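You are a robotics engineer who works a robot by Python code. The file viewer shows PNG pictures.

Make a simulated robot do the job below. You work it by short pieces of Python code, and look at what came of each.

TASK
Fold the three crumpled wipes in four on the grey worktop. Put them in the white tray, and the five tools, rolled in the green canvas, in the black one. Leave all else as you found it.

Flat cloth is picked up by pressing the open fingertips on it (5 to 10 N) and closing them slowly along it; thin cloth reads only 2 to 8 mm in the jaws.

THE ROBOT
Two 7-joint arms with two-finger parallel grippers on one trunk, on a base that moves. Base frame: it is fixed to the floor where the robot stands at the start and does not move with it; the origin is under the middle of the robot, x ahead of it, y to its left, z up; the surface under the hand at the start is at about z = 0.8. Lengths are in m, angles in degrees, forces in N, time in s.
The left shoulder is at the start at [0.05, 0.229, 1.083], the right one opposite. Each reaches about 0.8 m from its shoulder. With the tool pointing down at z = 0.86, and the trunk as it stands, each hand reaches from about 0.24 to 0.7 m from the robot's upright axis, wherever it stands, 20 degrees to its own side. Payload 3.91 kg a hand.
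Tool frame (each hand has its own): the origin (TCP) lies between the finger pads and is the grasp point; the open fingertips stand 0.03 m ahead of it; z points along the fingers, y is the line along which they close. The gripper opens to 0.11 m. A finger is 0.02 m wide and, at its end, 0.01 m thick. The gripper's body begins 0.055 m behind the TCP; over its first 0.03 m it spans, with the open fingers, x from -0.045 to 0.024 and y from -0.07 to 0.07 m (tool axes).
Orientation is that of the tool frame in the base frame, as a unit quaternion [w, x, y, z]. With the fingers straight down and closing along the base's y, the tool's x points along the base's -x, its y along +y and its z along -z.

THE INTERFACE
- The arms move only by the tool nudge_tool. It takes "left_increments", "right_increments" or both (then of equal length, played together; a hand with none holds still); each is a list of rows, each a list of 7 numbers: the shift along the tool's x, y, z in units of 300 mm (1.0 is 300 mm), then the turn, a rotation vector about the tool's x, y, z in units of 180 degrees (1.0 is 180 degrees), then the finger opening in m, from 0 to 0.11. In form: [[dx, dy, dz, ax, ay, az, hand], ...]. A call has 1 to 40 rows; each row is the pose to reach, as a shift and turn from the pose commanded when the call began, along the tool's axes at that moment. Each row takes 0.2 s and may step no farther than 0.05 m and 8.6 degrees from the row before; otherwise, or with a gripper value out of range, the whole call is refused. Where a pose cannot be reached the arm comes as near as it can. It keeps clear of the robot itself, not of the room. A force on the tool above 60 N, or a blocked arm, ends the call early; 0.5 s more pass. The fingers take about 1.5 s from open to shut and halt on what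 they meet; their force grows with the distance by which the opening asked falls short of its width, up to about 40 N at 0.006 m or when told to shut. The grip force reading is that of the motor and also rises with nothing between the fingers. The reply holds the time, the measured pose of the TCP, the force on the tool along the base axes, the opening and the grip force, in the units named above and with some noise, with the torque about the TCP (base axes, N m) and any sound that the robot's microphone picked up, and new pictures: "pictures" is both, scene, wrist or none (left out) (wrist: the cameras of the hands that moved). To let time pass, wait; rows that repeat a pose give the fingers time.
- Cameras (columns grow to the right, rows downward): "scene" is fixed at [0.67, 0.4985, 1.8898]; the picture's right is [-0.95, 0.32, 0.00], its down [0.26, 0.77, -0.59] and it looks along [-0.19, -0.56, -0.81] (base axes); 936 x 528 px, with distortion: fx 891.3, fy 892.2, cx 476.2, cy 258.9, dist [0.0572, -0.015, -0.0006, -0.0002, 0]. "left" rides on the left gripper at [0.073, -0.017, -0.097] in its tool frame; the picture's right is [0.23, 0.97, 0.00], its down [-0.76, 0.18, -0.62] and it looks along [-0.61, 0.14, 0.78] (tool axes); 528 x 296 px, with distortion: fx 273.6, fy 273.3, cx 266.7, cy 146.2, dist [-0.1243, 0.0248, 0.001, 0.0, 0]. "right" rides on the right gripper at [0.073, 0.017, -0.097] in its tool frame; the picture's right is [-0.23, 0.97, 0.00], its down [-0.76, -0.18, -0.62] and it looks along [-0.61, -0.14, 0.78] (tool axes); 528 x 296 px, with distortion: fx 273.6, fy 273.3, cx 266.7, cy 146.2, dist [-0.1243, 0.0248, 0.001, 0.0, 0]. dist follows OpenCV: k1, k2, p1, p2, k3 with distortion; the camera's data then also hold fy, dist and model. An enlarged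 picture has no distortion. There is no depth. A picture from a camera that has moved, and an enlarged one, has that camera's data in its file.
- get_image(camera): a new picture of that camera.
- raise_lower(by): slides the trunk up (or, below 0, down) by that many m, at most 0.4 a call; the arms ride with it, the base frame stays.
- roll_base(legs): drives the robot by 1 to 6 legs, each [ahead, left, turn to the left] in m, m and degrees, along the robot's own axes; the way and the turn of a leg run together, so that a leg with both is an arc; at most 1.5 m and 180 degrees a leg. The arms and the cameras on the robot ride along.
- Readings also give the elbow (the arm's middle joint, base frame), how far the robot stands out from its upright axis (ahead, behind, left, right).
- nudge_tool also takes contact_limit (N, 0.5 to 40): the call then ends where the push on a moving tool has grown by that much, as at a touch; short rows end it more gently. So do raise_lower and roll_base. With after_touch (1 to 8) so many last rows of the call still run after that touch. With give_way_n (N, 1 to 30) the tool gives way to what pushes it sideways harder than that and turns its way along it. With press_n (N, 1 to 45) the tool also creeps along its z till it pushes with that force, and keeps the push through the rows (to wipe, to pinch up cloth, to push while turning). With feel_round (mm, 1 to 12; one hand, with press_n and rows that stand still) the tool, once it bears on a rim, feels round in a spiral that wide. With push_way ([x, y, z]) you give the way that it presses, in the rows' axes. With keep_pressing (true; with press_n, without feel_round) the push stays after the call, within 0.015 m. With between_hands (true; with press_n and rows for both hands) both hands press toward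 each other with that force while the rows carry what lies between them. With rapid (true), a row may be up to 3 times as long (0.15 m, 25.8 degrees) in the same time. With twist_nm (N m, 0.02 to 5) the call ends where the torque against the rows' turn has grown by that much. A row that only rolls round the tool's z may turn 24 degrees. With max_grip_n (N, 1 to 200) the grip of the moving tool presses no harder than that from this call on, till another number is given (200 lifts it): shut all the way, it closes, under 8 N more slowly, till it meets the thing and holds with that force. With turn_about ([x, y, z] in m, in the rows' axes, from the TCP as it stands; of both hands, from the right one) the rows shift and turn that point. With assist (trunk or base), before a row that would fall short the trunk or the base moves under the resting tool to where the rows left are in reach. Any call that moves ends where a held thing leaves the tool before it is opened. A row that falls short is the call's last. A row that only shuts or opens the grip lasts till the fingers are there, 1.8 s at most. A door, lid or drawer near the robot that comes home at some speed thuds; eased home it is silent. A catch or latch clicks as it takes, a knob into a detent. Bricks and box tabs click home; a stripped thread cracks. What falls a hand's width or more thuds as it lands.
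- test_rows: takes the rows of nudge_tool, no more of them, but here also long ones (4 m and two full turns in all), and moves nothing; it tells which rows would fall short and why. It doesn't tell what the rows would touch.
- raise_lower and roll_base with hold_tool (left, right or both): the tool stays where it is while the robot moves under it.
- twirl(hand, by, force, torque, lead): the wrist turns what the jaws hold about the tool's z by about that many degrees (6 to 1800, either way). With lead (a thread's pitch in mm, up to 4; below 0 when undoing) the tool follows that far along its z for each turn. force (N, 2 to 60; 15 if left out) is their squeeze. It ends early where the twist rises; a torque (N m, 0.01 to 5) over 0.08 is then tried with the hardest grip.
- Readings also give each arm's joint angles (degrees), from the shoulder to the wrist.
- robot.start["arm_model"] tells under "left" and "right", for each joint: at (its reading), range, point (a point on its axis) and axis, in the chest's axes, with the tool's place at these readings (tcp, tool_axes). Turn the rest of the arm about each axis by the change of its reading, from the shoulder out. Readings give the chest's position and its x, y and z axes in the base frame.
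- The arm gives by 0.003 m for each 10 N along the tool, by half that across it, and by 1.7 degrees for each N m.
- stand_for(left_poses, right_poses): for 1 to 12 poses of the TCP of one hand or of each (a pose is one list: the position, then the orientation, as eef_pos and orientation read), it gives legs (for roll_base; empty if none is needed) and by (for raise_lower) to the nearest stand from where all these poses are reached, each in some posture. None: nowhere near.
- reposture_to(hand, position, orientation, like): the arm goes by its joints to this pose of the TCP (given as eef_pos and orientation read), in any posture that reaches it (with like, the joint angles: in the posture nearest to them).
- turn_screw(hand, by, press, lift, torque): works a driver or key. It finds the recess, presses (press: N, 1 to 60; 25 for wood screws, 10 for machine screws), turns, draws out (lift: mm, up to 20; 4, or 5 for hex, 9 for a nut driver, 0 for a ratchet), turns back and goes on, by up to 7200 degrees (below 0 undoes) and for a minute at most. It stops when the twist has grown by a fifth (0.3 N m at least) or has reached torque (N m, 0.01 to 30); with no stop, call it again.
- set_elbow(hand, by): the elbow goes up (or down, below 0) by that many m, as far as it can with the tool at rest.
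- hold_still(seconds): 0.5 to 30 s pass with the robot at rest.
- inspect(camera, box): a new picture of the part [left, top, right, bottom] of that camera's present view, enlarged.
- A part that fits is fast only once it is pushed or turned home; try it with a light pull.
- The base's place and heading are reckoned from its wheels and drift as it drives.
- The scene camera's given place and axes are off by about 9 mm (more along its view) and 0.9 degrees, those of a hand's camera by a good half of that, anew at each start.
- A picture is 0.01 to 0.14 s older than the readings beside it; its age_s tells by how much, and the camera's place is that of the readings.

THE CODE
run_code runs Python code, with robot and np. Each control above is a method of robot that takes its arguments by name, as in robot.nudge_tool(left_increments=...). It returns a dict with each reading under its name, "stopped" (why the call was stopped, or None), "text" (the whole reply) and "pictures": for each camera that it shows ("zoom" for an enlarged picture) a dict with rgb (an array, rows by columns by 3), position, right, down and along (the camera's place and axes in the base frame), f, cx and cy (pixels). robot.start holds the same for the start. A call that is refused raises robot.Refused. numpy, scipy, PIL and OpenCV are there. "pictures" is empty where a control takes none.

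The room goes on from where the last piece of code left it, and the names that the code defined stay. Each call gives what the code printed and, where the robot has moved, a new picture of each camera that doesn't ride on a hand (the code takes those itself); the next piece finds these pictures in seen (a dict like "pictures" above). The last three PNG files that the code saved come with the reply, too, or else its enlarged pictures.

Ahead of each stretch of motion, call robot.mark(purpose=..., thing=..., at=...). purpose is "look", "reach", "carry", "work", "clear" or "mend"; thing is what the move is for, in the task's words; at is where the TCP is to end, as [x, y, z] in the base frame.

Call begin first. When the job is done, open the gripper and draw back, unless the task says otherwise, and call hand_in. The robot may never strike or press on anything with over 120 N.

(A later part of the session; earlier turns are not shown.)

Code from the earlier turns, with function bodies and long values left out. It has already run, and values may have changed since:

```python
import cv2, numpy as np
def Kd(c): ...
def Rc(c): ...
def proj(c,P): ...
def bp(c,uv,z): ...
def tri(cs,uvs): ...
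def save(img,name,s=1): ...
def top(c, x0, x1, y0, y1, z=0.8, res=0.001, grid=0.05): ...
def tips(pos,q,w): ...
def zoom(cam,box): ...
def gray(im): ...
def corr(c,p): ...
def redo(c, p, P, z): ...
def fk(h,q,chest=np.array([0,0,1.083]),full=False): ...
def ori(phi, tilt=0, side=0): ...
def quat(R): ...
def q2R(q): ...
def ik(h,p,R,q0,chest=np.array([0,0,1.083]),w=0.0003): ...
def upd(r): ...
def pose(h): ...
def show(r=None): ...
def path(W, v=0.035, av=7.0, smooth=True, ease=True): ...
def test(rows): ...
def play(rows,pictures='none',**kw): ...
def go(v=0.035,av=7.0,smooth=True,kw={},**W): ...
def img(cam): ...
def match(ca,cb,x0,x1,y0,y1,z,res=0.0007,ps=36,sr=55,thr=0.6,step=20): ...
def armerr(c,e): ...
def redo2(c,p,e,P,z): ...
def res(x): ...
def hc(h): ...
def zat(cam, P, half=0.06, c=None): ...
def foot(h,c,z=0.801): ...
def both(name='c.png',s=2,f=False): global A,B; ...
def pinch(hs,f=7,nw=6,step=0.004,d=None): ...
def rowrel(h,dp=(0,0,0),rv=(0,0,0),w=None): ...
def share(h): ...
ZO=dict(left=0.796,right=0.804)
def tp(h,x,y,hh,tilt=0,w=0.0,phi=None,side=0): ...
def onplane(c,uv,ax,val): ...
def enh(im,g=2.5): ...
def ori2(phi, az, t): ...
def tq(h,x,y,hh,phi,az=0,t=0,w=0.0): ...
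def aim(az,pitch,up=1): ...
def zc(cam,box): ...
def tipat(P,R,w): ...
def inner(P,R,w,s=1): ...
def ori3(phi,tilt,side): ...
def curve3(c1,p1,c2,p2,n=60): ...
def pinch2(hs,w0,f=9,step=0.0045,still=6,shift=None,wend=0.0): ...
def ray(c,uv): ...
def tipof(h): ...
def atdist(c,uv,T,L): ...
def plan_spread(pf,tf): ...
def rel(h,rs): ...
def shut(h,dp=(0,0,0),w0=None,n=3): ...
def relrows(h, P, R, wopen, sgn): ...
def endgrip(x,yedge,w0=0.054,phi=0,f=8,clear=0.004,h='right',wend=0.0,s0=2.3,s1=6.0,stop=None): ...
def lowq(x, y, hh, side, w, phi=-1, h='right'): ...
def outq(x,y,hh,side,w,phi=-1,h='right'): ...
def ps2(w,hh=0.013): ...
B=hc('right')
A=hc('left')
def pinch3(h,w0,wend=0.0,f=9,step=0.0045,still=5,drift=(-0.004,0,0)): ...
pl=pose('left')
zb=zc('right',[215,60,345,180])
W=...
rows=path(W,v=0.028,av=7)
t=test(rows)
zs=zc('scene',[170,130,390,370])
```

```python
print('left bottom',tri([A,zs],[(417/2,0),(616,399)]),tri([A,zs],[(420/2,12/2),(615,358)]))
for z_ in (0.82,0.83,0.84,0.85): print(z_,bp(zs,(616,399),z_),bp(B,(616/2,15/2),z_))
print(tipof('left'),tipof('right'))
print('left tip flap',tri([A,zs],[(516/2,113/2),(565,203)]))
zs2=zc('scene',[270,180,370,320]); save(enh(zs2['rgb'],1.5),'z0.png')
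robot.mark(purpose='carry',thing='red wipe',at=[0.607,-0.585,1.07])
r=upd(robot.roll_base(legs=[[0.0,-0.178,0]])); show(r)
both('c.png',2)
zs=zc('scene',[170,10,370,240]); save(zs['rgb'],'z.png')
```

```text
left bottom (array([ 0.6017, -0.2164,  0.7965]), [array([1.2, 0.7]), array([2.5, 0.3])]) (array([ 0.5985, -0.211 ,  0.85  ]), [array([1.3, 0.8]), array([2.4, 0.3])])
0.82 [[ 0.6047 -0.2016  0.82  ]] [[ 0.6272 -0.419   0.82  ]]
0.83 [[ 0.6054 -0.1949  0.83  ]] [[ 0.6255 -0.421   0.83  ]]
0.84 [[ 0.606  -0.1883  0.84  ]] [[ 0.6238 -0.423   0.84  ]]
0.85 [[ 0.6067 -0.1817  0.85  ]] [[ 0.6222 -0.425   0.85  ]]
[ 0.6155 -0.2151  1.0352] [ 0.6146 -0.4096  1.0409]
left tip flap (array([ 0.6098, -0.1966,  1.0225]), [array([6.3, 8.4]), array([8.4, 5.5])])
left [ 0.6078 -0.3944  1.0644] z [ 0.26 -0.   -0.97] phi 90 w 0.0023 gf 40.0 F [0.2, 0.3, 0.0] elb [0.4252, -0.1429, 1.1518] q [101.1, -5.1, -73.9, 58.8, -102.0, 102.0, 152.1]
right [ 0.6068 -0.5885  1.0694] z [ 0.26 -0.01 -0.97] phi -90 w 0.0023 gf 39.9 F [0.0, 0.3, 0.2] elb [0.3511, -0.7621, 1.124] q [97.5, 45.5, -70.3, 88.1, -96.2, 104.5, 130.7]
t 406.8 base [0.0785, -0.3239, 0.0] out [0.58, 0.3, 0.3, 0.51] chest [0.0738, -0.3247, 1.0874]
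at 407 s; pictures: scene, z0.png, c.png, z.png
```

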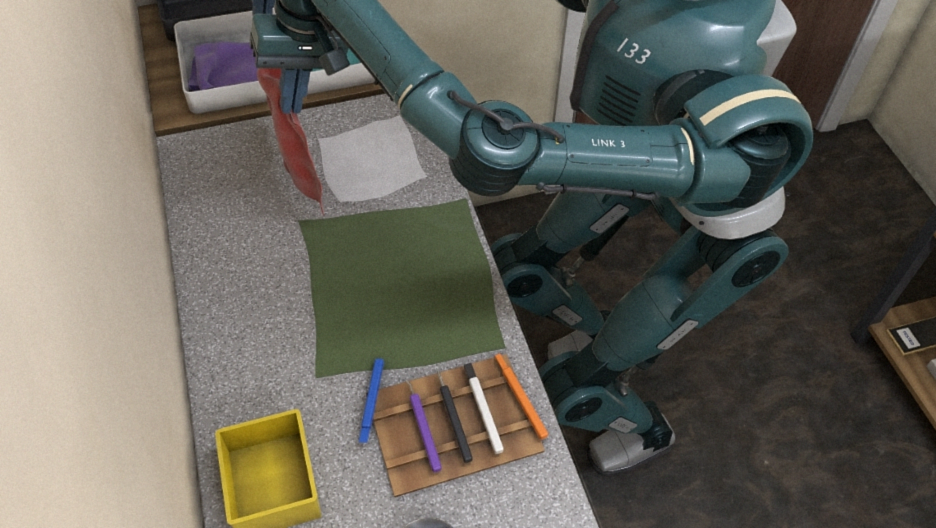

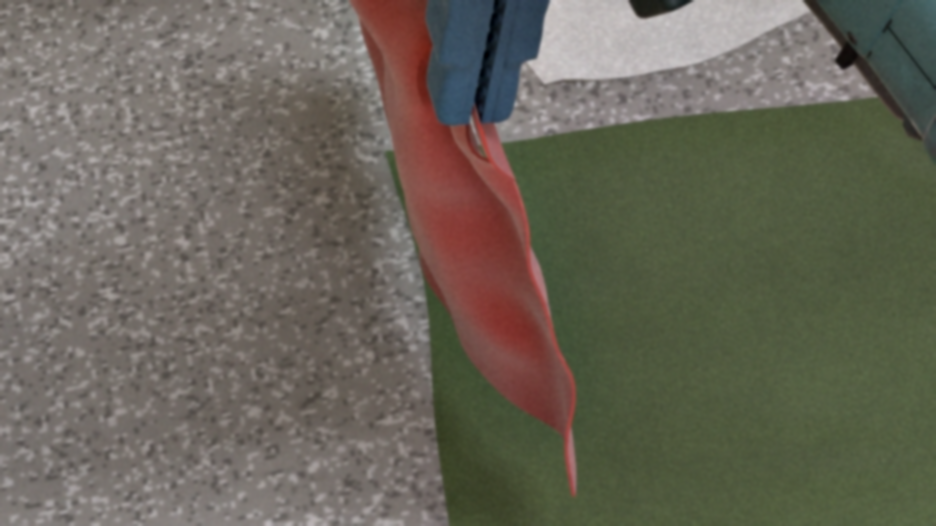

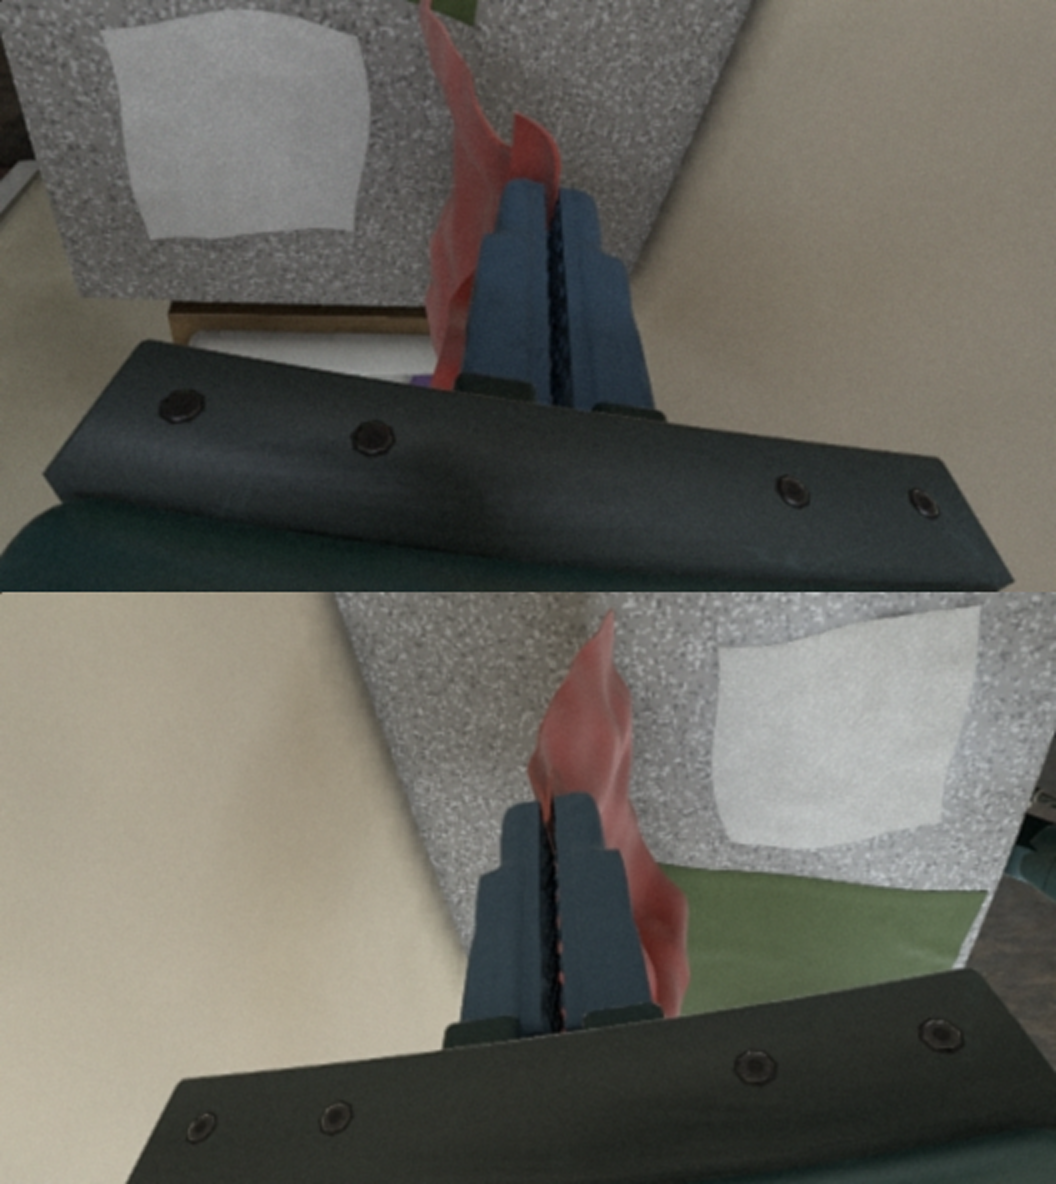

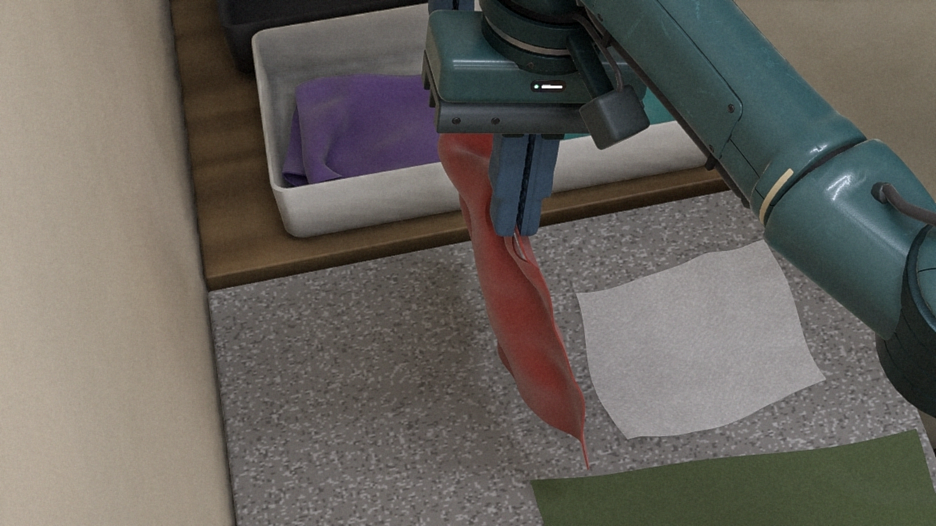

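```python
yl,yr=-0.398,-0.606
W=dict(left=[tp('left',0.606,yl,0.217,tilt=10,phi=90)],right=[tp('right',0.602,yr,0.213,tilt=10,phi=-90)])
robot.mark(purpose='work',thing='red wipe',at=[float(a) for a in W['right'][-1][0]])
go(v=0.012,av=4,**W)
both('c.png',2)
zs=zc('scene',[220,60,370,240]); save(zs['rgb'],'z.png')
```

```text
TXT ["left joints allow a turn about the tool's z of: [320.0, -20.0]", "right joints allow a turn about the tool's z of: [40.0, -300.0]"]
left [ 0.6006 -0.3983  1.0419] z [ 0.17 -0.   -0.98] phi 90 w 0.0023 gf 40.2 F [-0.1, 0.4, 0.6] elb [0.4261, -0.1479, 1.1401] q [98.7, -6.0, -73.9, 57.3, -100.0, 102.8, 151.9]
right [ 0.597  -0.6063  1.0475] z [ 0.18  0.   -0.98] phi -90 w 0.0023 gf 39.8 F [-0.1, 0.2, 0.4] elb [0.3428, -0.7719, 1.114] q [95.2, 47.9, -70.5, 87.9, -93.8, 105.5, 128.7]
t 409.0 base [0.0785, -0.3241, 0.0] out [0.57, 0.3, 0.3, 0.52] chest [0.0738, -0.3252, 1.0874]
at 410 s; pictures: scene, c.png, z.png
```

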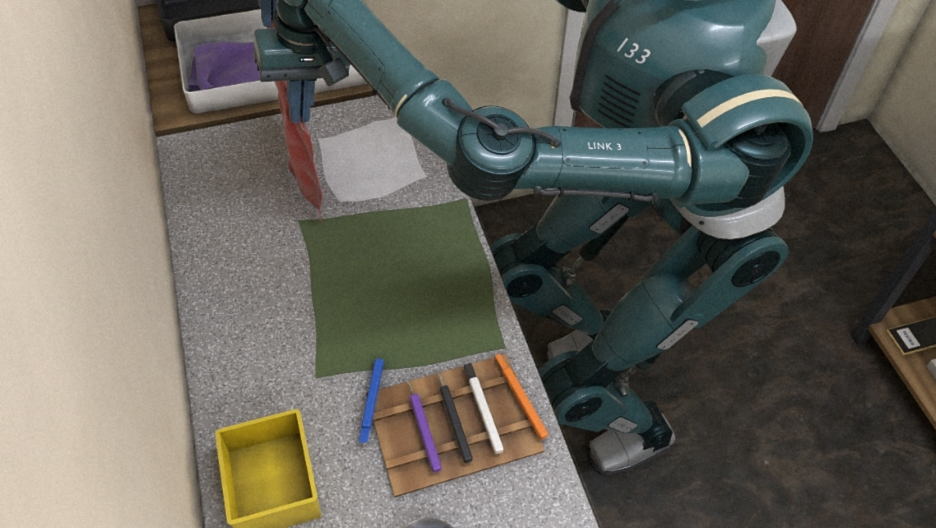

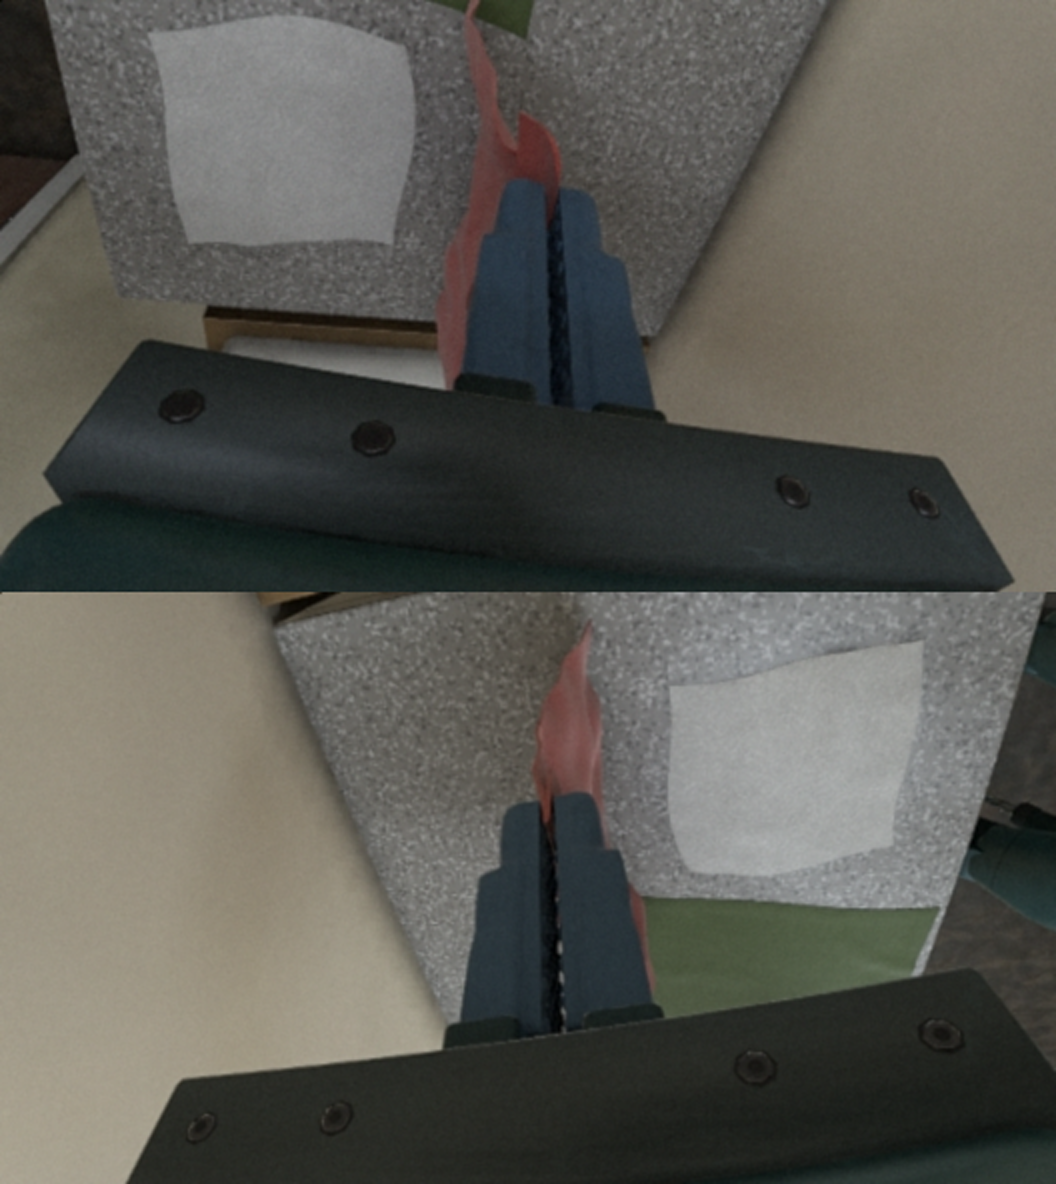

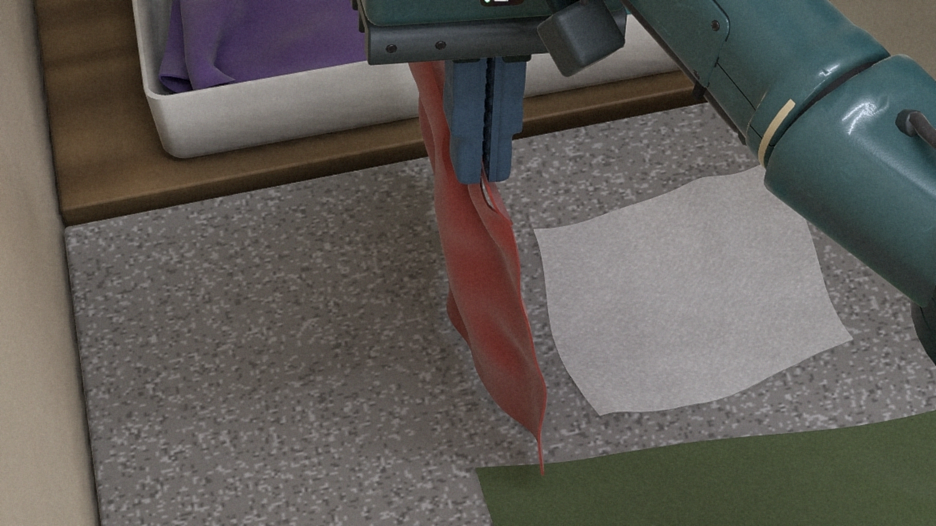

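```python
print(bp(zs,(542,478),0.805),bp(B,(587/2,28/2),0.805))
yl,yr=-0.396,-0.608
pts=[(0.612,0.198,10),(0.642,0.183,16),(0.682,0.146,27),(0.735,0.09,37),(0.705,0.058,32),(0.672,0.036,24)]
W=dict(left=[tp('left',x+0.002,yl,h+0.005,tilt=t,phi=90) for x,h,t in pts],right=[tp('right',x-0.002,yr,h,tilt=t,phi=-90) for x,h,t in pts])
rows=path(W,v=0.019,av=6); t=test(rows); print(t,len(rows['left']))
if 'every' in t:
    robot.mark(purpose='work',thing='red wipe',at=[float(a) for a in W['right'][-1][0]])
    r=play(rows); show(r)
    both('c.png',2)
    zs=zc('scene',[170,80,370,250]); save(zs['rgb'],'z.png')
```

```text
[[ 0.6046 -0.3803  0.805 ]] [[ 0.6139 -0.6096  0.805 ]]
every row is in reach 15
TXT ["left joints allow a turn about the tool's z of: [330.0, -20.0]", "right joints allow a turn about the tool's z of: [40.0, -300.0]"]
left [ 0.6613 -0.3957  0.8652] z [ 0.41  0.   -0.91] phi 90 w 0.0023 gf 39.5 F [-0.2, -0.6, 0.6] elb [0.4299, -0.1379, 1.0489] q [82.7, -4.0, -87.8, 58.7, -119.3, 78.0, 155.7]
right [ 0.6574 -0.6074  0.8688] z [ 0.41 -0.01 -0.91] phi -90 w 0.0023 gf 40.7 F [0.3, 0.9, 0.0] elb [0.3331, -0.778, 1.038] q [75.7, 49.5, -77.5, 89.4, -114.9, 73.0, 130.9]
t 413.2 base [0.0785, -0.3241, 0.0] out [0.62, 0.3, 0.3, 0.52] chest [0.0739, -0.3252, 1.0875]
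at 413 s; pictures: scene, c.png, z.png
```

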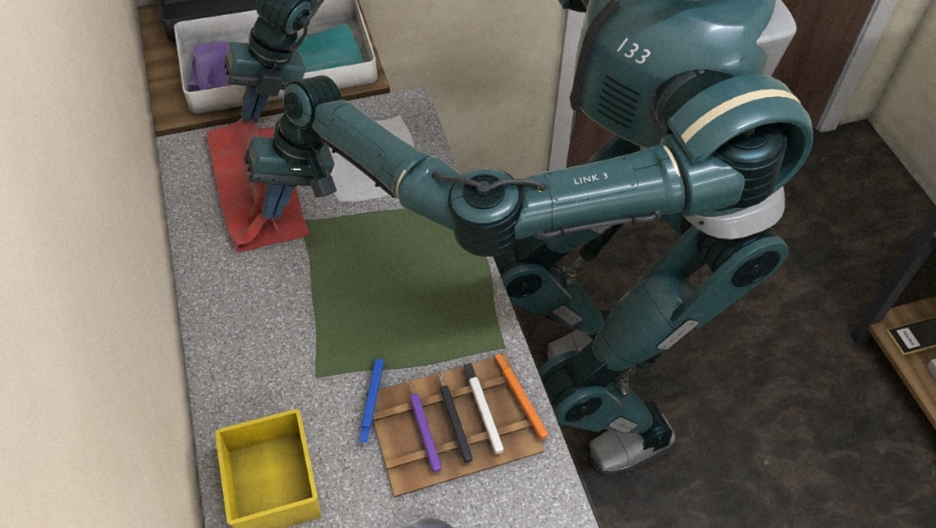

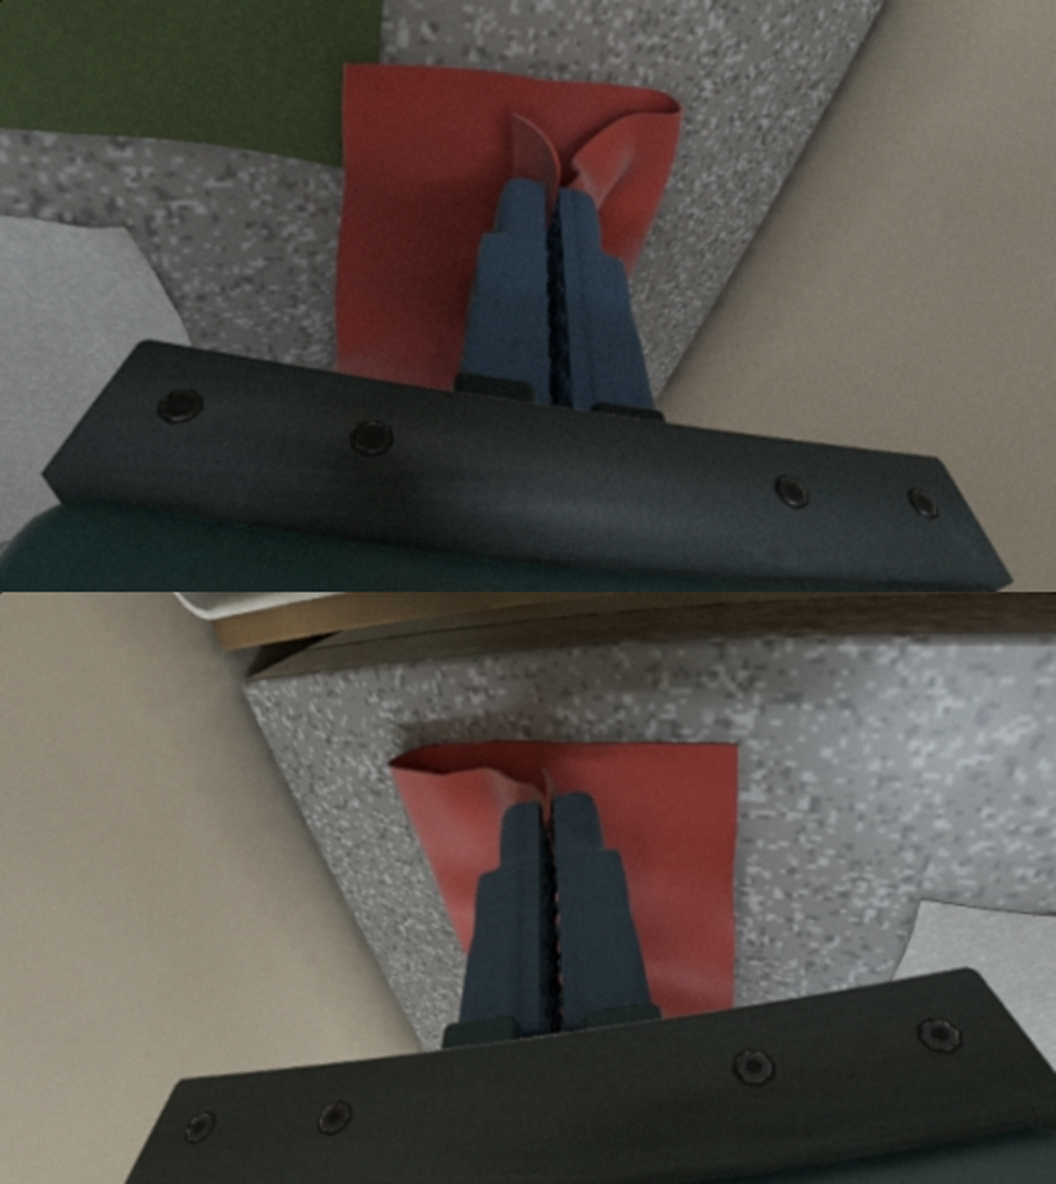

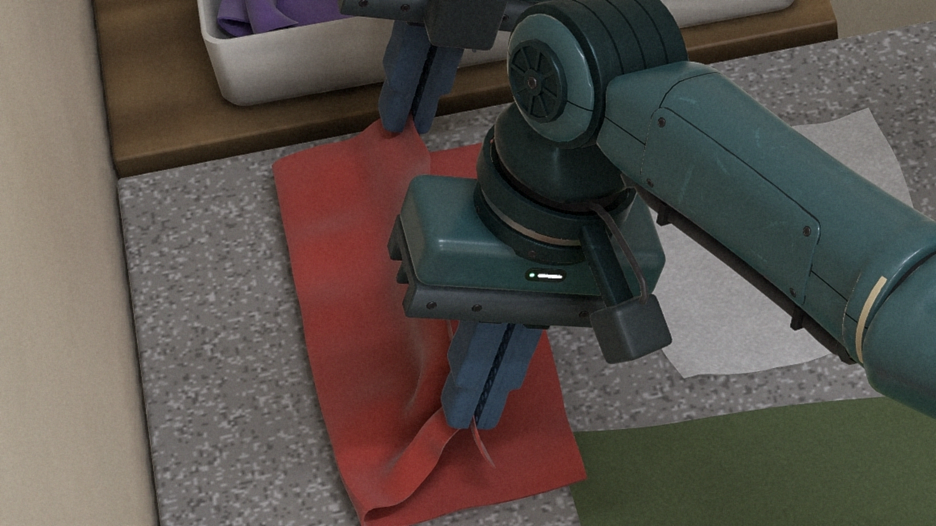

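```python
print('L corner',bp(A,(344/2,64/2),0.802),'crease',bp(A,(680/2,108/2),0.806))
print('R corner',bp(B,(738/2,152/2),0.802),'crease',bp(B,(390/2,174/2),0.806))
print(bp(zs,[(586,478),(362,520),(274,163)],0.804))
print('flap tip',tri([A,zs],[(512/2,113/2),(494,467)]))
print(tipof('left'),tipof('right'))
za=zc('left',[230,30,350,125]); save(enh(za['rgb'],1.6),'za.png',2)
zb=zc('right',[185,60,305,150]); save(enh(zb['rgb'],1.4),'zb.png',2)
zs2=zc('scene',[225,195,315,260]); save(enh(zs2['rgb'],1.3),'z.png')
```

```text
L corner [[ 0.6261 -0.3706  0.802 ]] crease [[ 0.7355 -0.374   0.806 ]]
R corner [[ 0.6266 -0.6123  0.802 ]] crease [[ 0.7542 -0.6084  0.806 ]]
[[ 0.6262 -0.366   0.804 ]
 [ 0.7337 -0.3741  0.804 ]
 [ 0.7369 -0.625   0.804 ]]
flap tip (array([ 0.6675, -0.3747,  0.8187]), [array([-0.3, -0.4]), array([-0.4, -0.4])])
[ 0.6735 -0.3956  0.8378] [ 0.6696 -0.6076  0.8414]
at 413 s; pictures: za.png, zb.png, z.png
```

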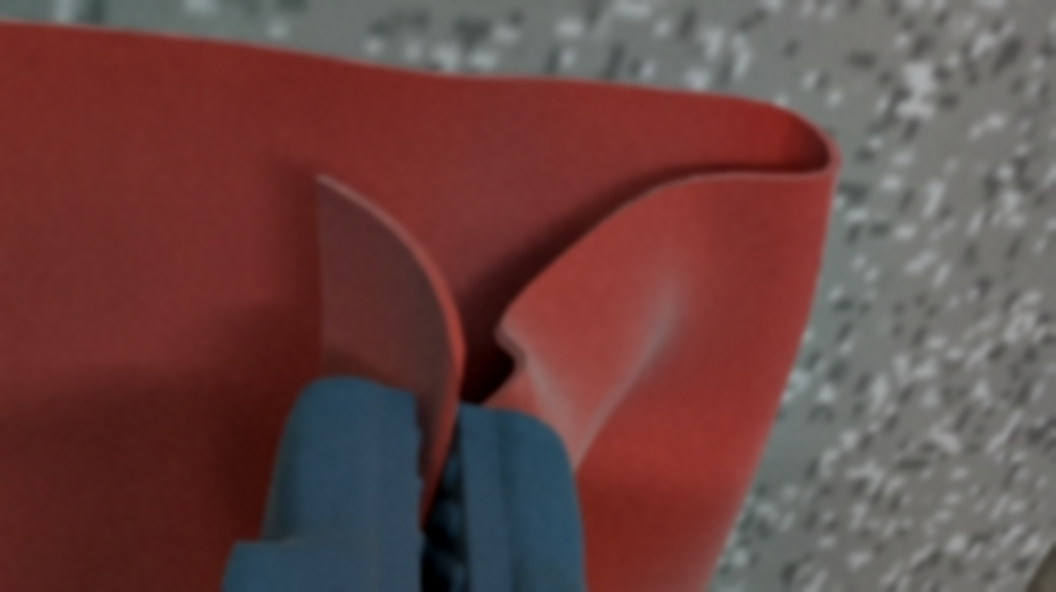

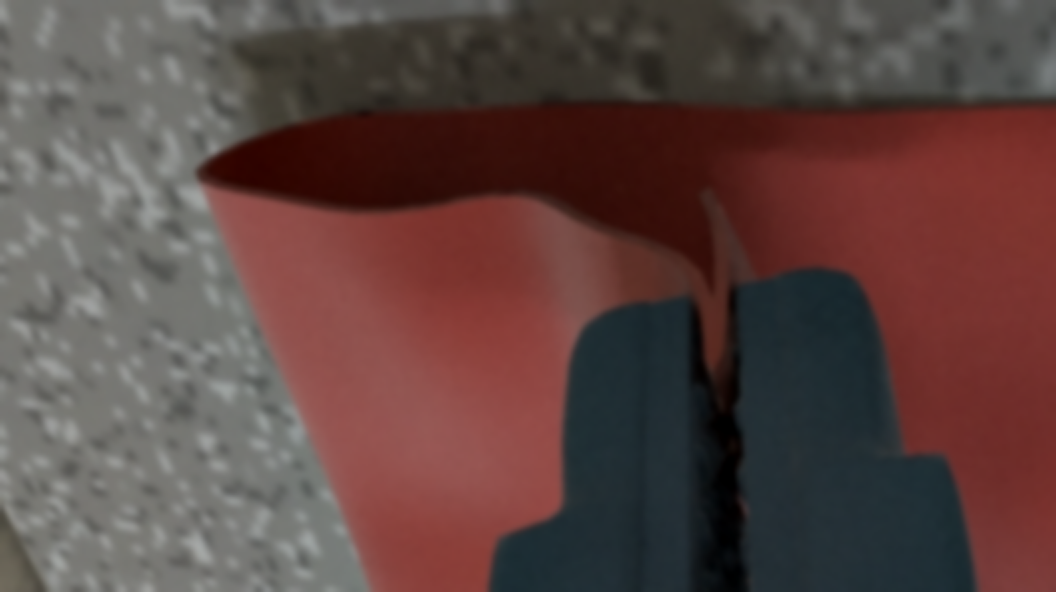

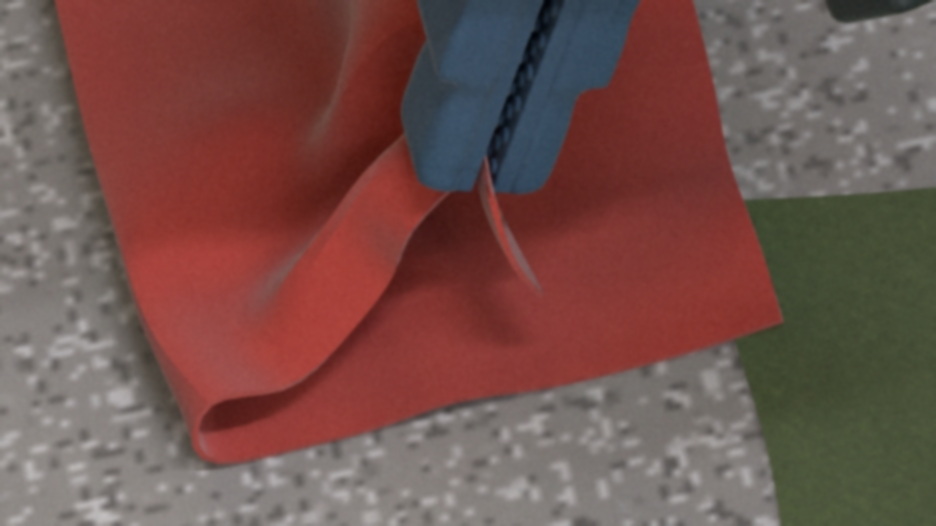

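```python
def nearq(h,x,y,hh,tilt,w,phi):
    # pose from the near finger's pad tip
    R=ori(phi,tilt); e=R[:,1]*np.sign(R[0,1]); return tipat(np.array([x,y,ZO[h]+hh])+e*max(w,0.002)/2,R,w)
yl,yr=-0.396,-0.607
W=dict(left=[tp('left',x,yl,h,tilt=t,phi=90) for x,h,t in [(0.712,0.072,34),(0.75,0.085,42),(0.715,0.06,35),(0.682,0.034,25),(0.668,0.012,18)]],
       right=[tp('right',x,yr,h,tilt=t,phi=-90) for x,h,t in [(0.708,0.068,30),(0.744,0.081,34),(0.711,0.056,26),(0.68,0.03,15),(0.667,0.009,6)]])
rows=path(W,v=0.018,av=6); t=test(rows); print(t,len(rows['left']))
if 'every' in t:
    robot.mark(purpose='work',thing='red wipe',at=[float(a) for a in W['right'][-1][0]])
    r=play(rows); show(r)
    both('c.png',2)
    zs=zc('scene',[170,80,370,260]); save(zs['rgb'],'z.png')
```

```text
every row is in reach 12
TXT ["left joints allow a turn about the tool's z of: [320.0, -20.0]", "right joints allow a turn about the tool's z of: [50.0, -290.0]"]
left [ 0.6592 -0.3957  0.8394] z [ 0.31 -0.   -0.95] phi 90 w 0.0023 gf 39.3 F [0.3, 1.1, 6.5] elb [0.4259, -0.151, 1.0361] q [80.0, -6.3, -86.4, 51.9, -116.4, 78.0, 150.1]
right [ 0.6634 -0.6069  0.844 ] z [ 0.1  -0.   -0.99] phi -90 w 0.0023 gf 39.7 F [0.0, 0.9, 0.5] elb [0.371, -0.7331, 1.0341] q [76.8, 38.7, -77.0, 68.6, -104.1, 85.3, 118.3]
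t 416.1 base [0.0785, -0.3241, 0.0] out [0.64, 0.3, 0.3, 0.47] chest [0.0733, -0.3251, 1.0876]
at 416 s; pictures: scene, c.png, z.png
```

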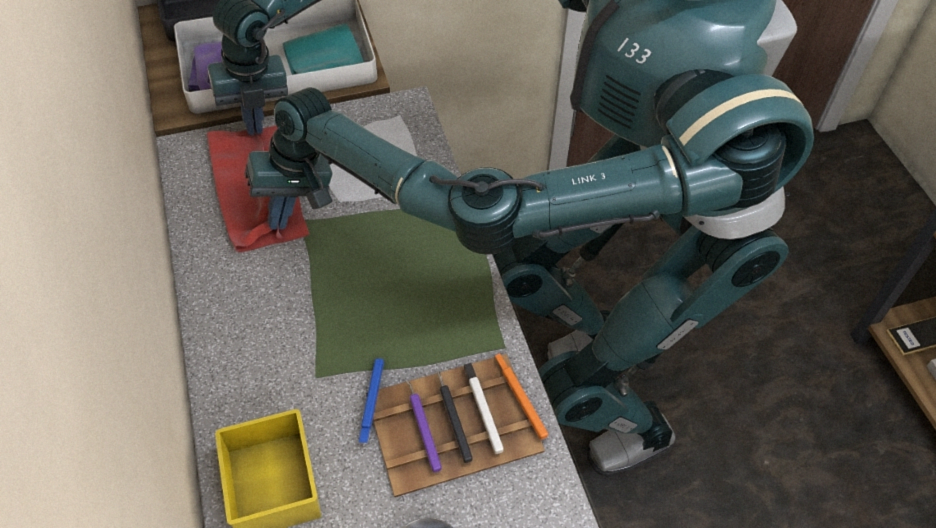

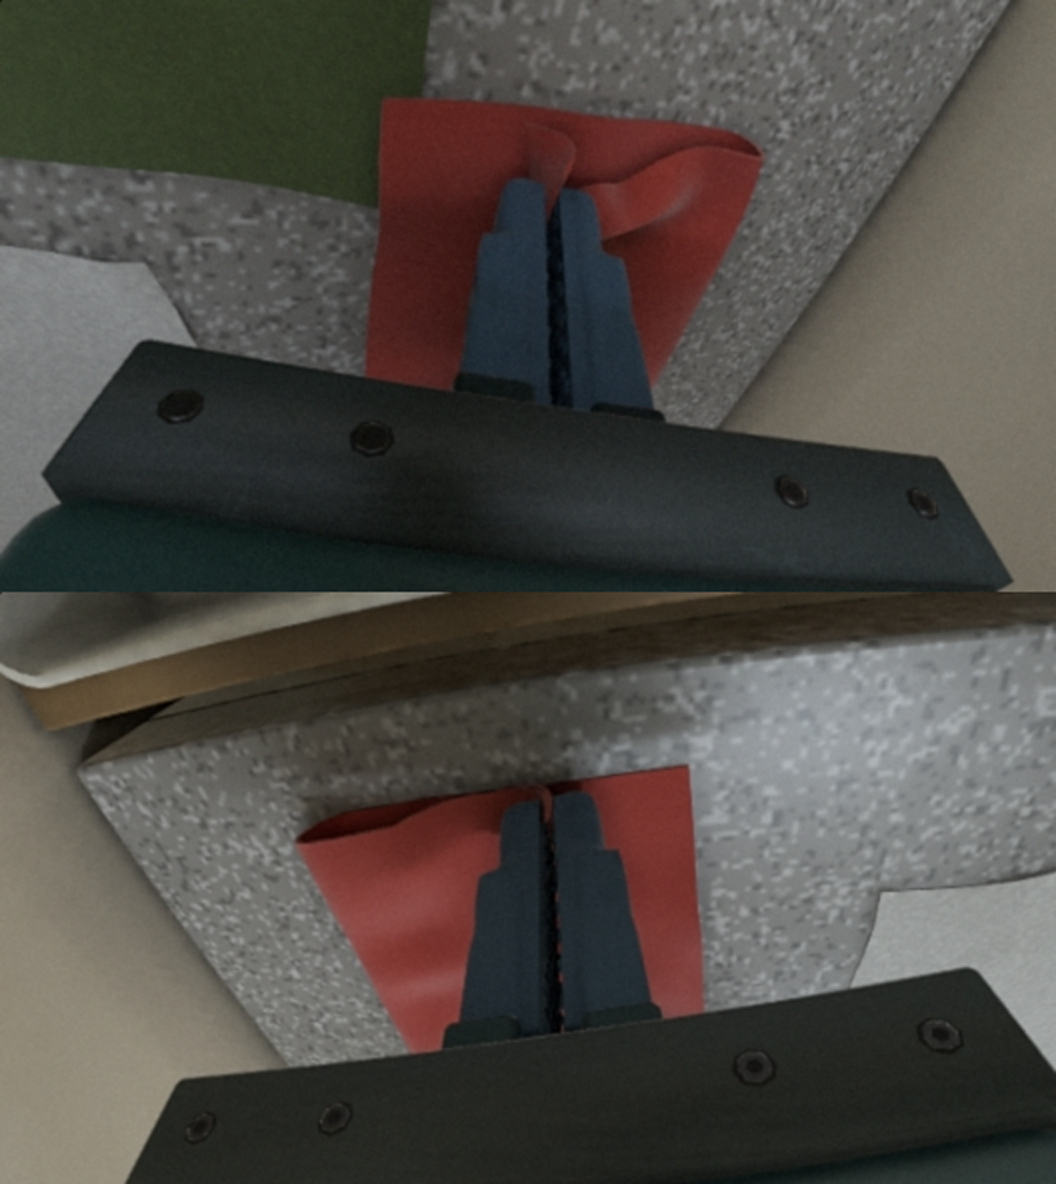

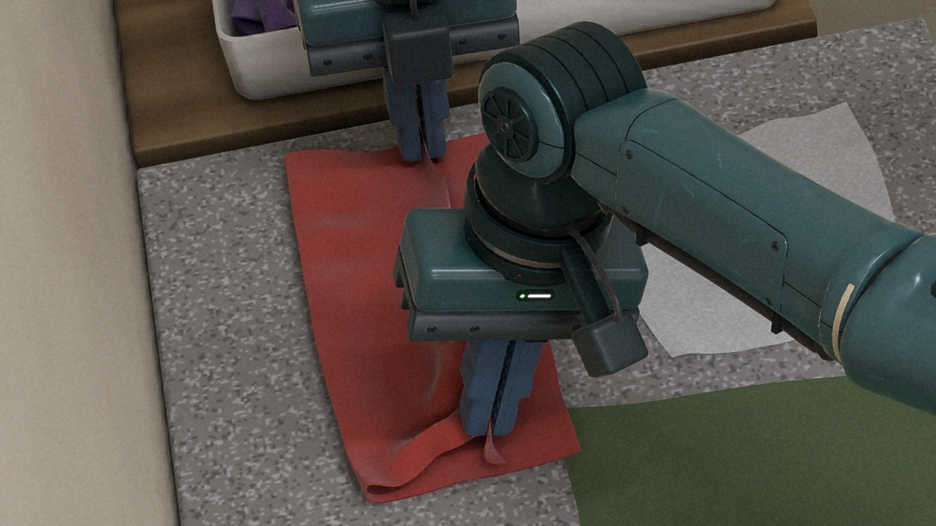

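```python
rows=dict(left=[nearq('left',x,-0.395,h,t,w,90) for x,h,t,w in [(0.668,0.019,18,0),(0.668,0.025,18,0),(0.656,0.023,18,0.013),(0.645,0.021,18,0.025),(0.635,0.02,18,0.036),(0.63,0.024,18,0.042),(0.626,0.036,18,0.042),(0.62,0.05,18,0.042)]],
          right=[nearq('right',x,-0.607,h,t,w,-90) for x,h,t,w in [(0.666,0.015,5,0),(0.667,0.021,3,0),(0.656,0.021,2,0.013),(0.645,0.021,2,0.025),(0.635,0.021,2,0.036),(0.63,0.026,2,0.042),(0.628,0.038,2,0.042),(0.626,0.052,2,0.042)]])
t=test(rows); print(t)
if 'every' in t:
    robot.mark(purpose='clear',thing='red wipe',at=[float(a) for a in rows['right'][-1][0]])
    r=play(rows); show(r)
    both('c.png',2)
    zs=zc('scene',[170,80,370,260]); save(zs['rgb'],'z.png')
```

```text
every row is in reach
TXT ["left joints allow a turn about the tool's z of: [330.0, -20.0]", "right joints allow a turn about the tool's z of: [50.0, -290.0]"]
left [ 0.6309 -0.3959  0.8781] z [ 0.31  0.01 -0.95] phi 90 w 0.0423 gf 0.1 F [0.1, 0.4, 0.1] elb [0.4309, -0.131, 1.0531] q [83.2, -2.7, -85.0, 63.4, -115.1, 84.6, 156.7]
right [ 0.6463 -0.6082  0.8877] z [ 0.04  0.01 -1.  ] phi -90 w 0.042 gf 0.1 F [0.3, 0.0, 0.2] elb [0.37, -0.7399, 1.052] q [80.6, 40.2, -75.5, 71.3, -100.3, 93.6, 119.8]
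t 418.2 base [0.0785, -0.3241, 0.0] out [0.63, 0.3, 0.3, 0.48] chest [0.074, -0.3254, 1.0874]
at 418 s; pictures: scene, c.png, z.png
```

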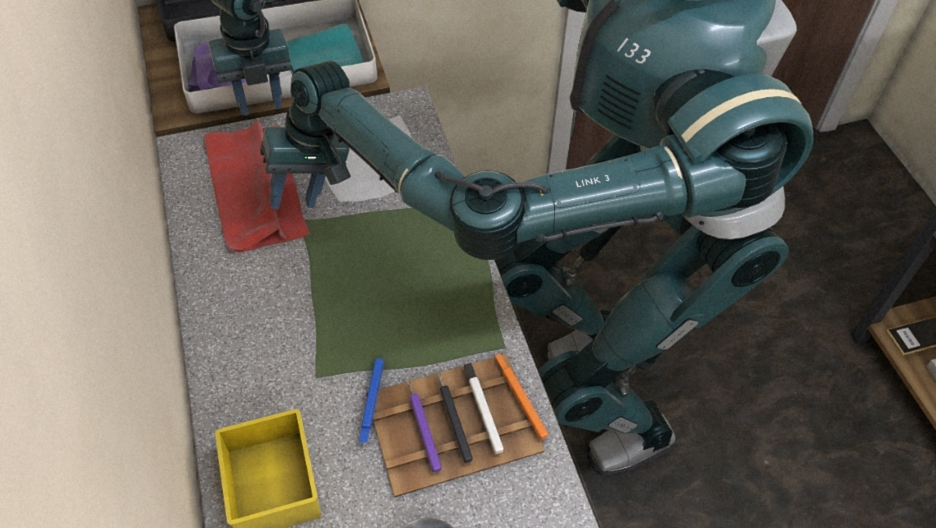

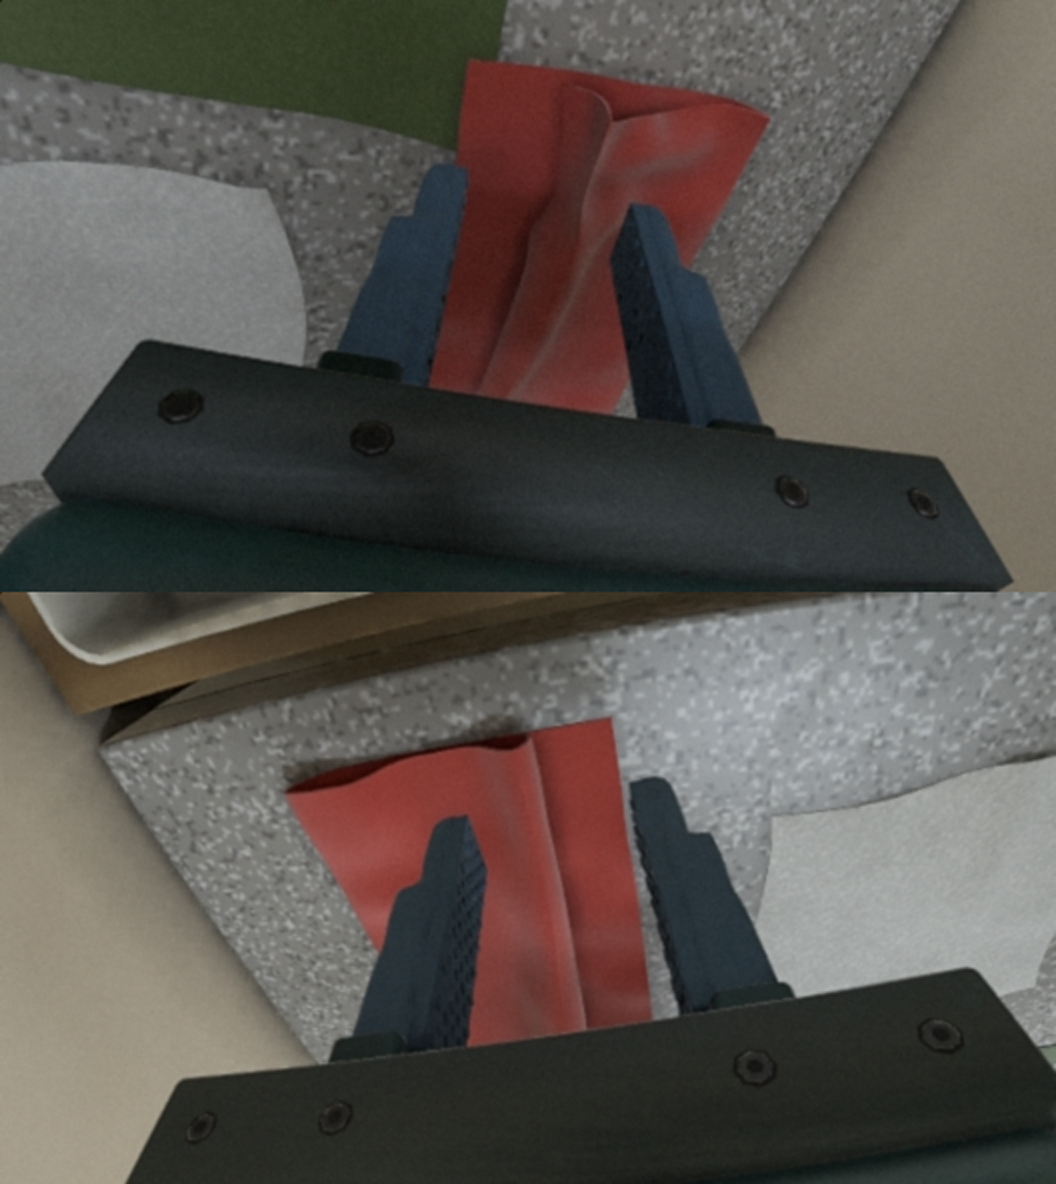

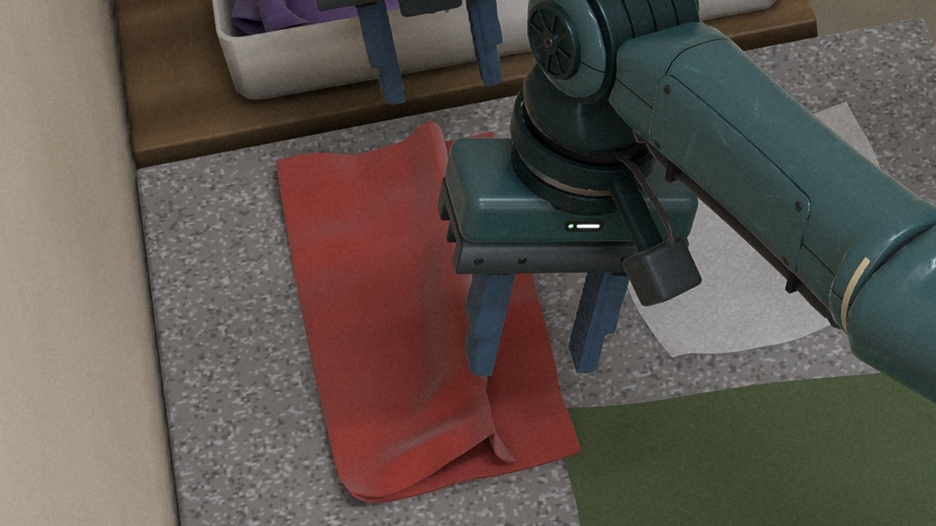

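```python
za=zc('left',[225,15,395,125]); save(enh(za['rgb'],1.6),'za.png',2)
zb=zc('right',[195,45,325,135]); save(enh(zb['rgb'],1.4),'zb.png',2)
print('L tip',bp(A,(563/2,86/2),0.804),'L apex',tri([A,zs],[(611/2,122/2),(492,435)]))
print('L crease',bp(A,(768/2,117/2),0.806),'R crease',tri([B,zs],[(287/2,201/2),(277,160)]))
print('R apex',tri([B,zs],[(527/2,150/2),(432,122)]))
print('mid edge',bp(A,[(530/2,228/2),(480/2,390/2)],0.803),bp(B,[(535/2,145/2),(585/2,435/2)],0.803))
```

```text
L tip [[ 0.6571 -0.3747  0.804 ]] L apex (array([ 0.6673, -0.3775,  0.8212]), [array([-0.7, -1.5]), array([-1.4, -1.4])])
L crease [[ 0.7434 -0.3739  0.806 ]] R crease (array([ 0.7433, -0.6149,  0.8123]), [array([ 3.5, -0.3]), array([-4.4, -1.6])])
R apex (array([ 0.6544, -0.6151,  0.8133]), [array([ 0.6, -0.1]), array([-0.7,  0. ])])
mid edge [[ 0.6594 -0.4307  0.803 ]
 [ 0.6559 -0.525   0.803 ]] [[ 0.6532 -0.612   0.803 ]
 [ 0.6644 -0.4461  0.803 ]]
at 418 s; pictures: za.png, zb.png
```

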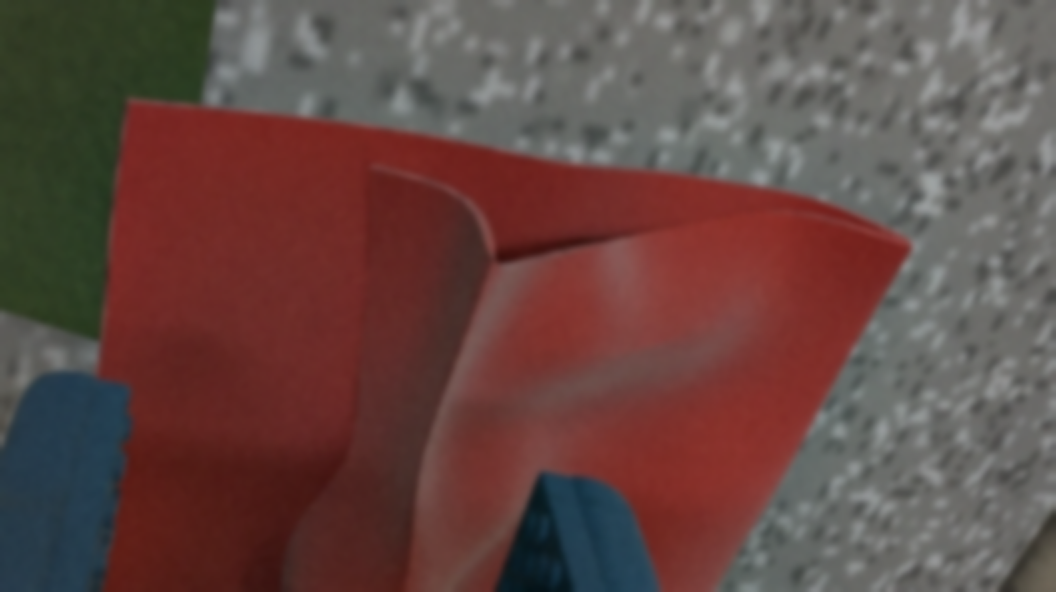

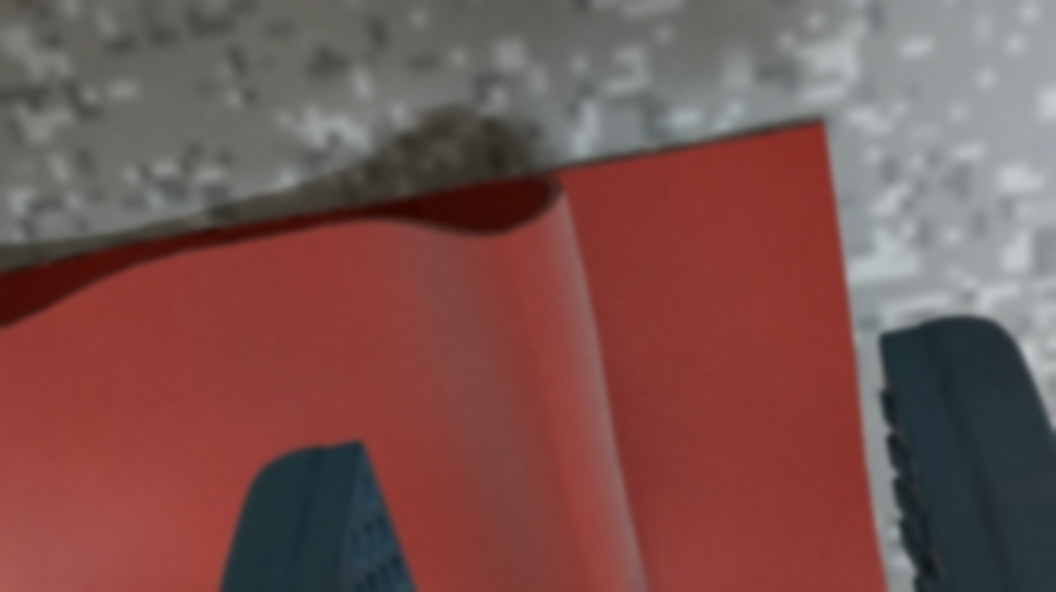

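```python
W=dict(left=[tp('left',0.652,-0.39,0.036,tilt=16,phi=90,w=0.012),tp('left',0.663,-0.388,0.023,tilt=15,phi=90,w=0.0),tp('left',0.672,-0.388,0.015,tilt=15,phi=90,w=0.0)],
       right=[tp('right',0.645,-0.603,0.03,phi=-90,w=0.012),tp('right',0.655,-0.602,0.015,phi=-90,w=0.0),tp('right',0.665,-0.602,0.006,phi=-90,w=0.0)])
rows=path(W,v=0.009,av=6); t=test(rows); print(t,len(rows['left']))
if 'every' in t:
    robot.mark(purpose='work',thing='red wipe',at=[0.638,-0.602,0.838])
    r=play(rows); show(r)
    both('c.png',2)
```

```text
every row is in reach 8
TXT ["left joints allow a turn about the tool's z of: [320.0, -30.0]", "right joints allow a turn about the tool's z of: [60.0, -280.0]"]
left [ 0.6646 -0.388   0.8396] z [ 0.26  0.   -0.97] phi 90 w 0.002 gf 40.4 F [-0.1, 1.0, 0.2] elb [0.4251, -0.1571, 1.0381] q [80.3, -7.4, -85.1, 46.9, -113.4, 79.5, 145.2]
right [ 0.6647 -0.6013  0.841 ] z [-0.  0. -1.] phi -90 w 0.0 gf 30.7 F [-0.2, 0.2, 0.2] elb [0.3861, -0.7119, 1.035] q [77.7, 34.0, -77.2, 60.6, -101.5, 90.2, 115.5]
t 420.4 base [0.0785, -0.3241, 0.0] out [0.65, 0.3, 0.3, 0.45] chest [0.0739, -0.3253, 1.0874]
at 420 s; pictures: scene, c.png
```

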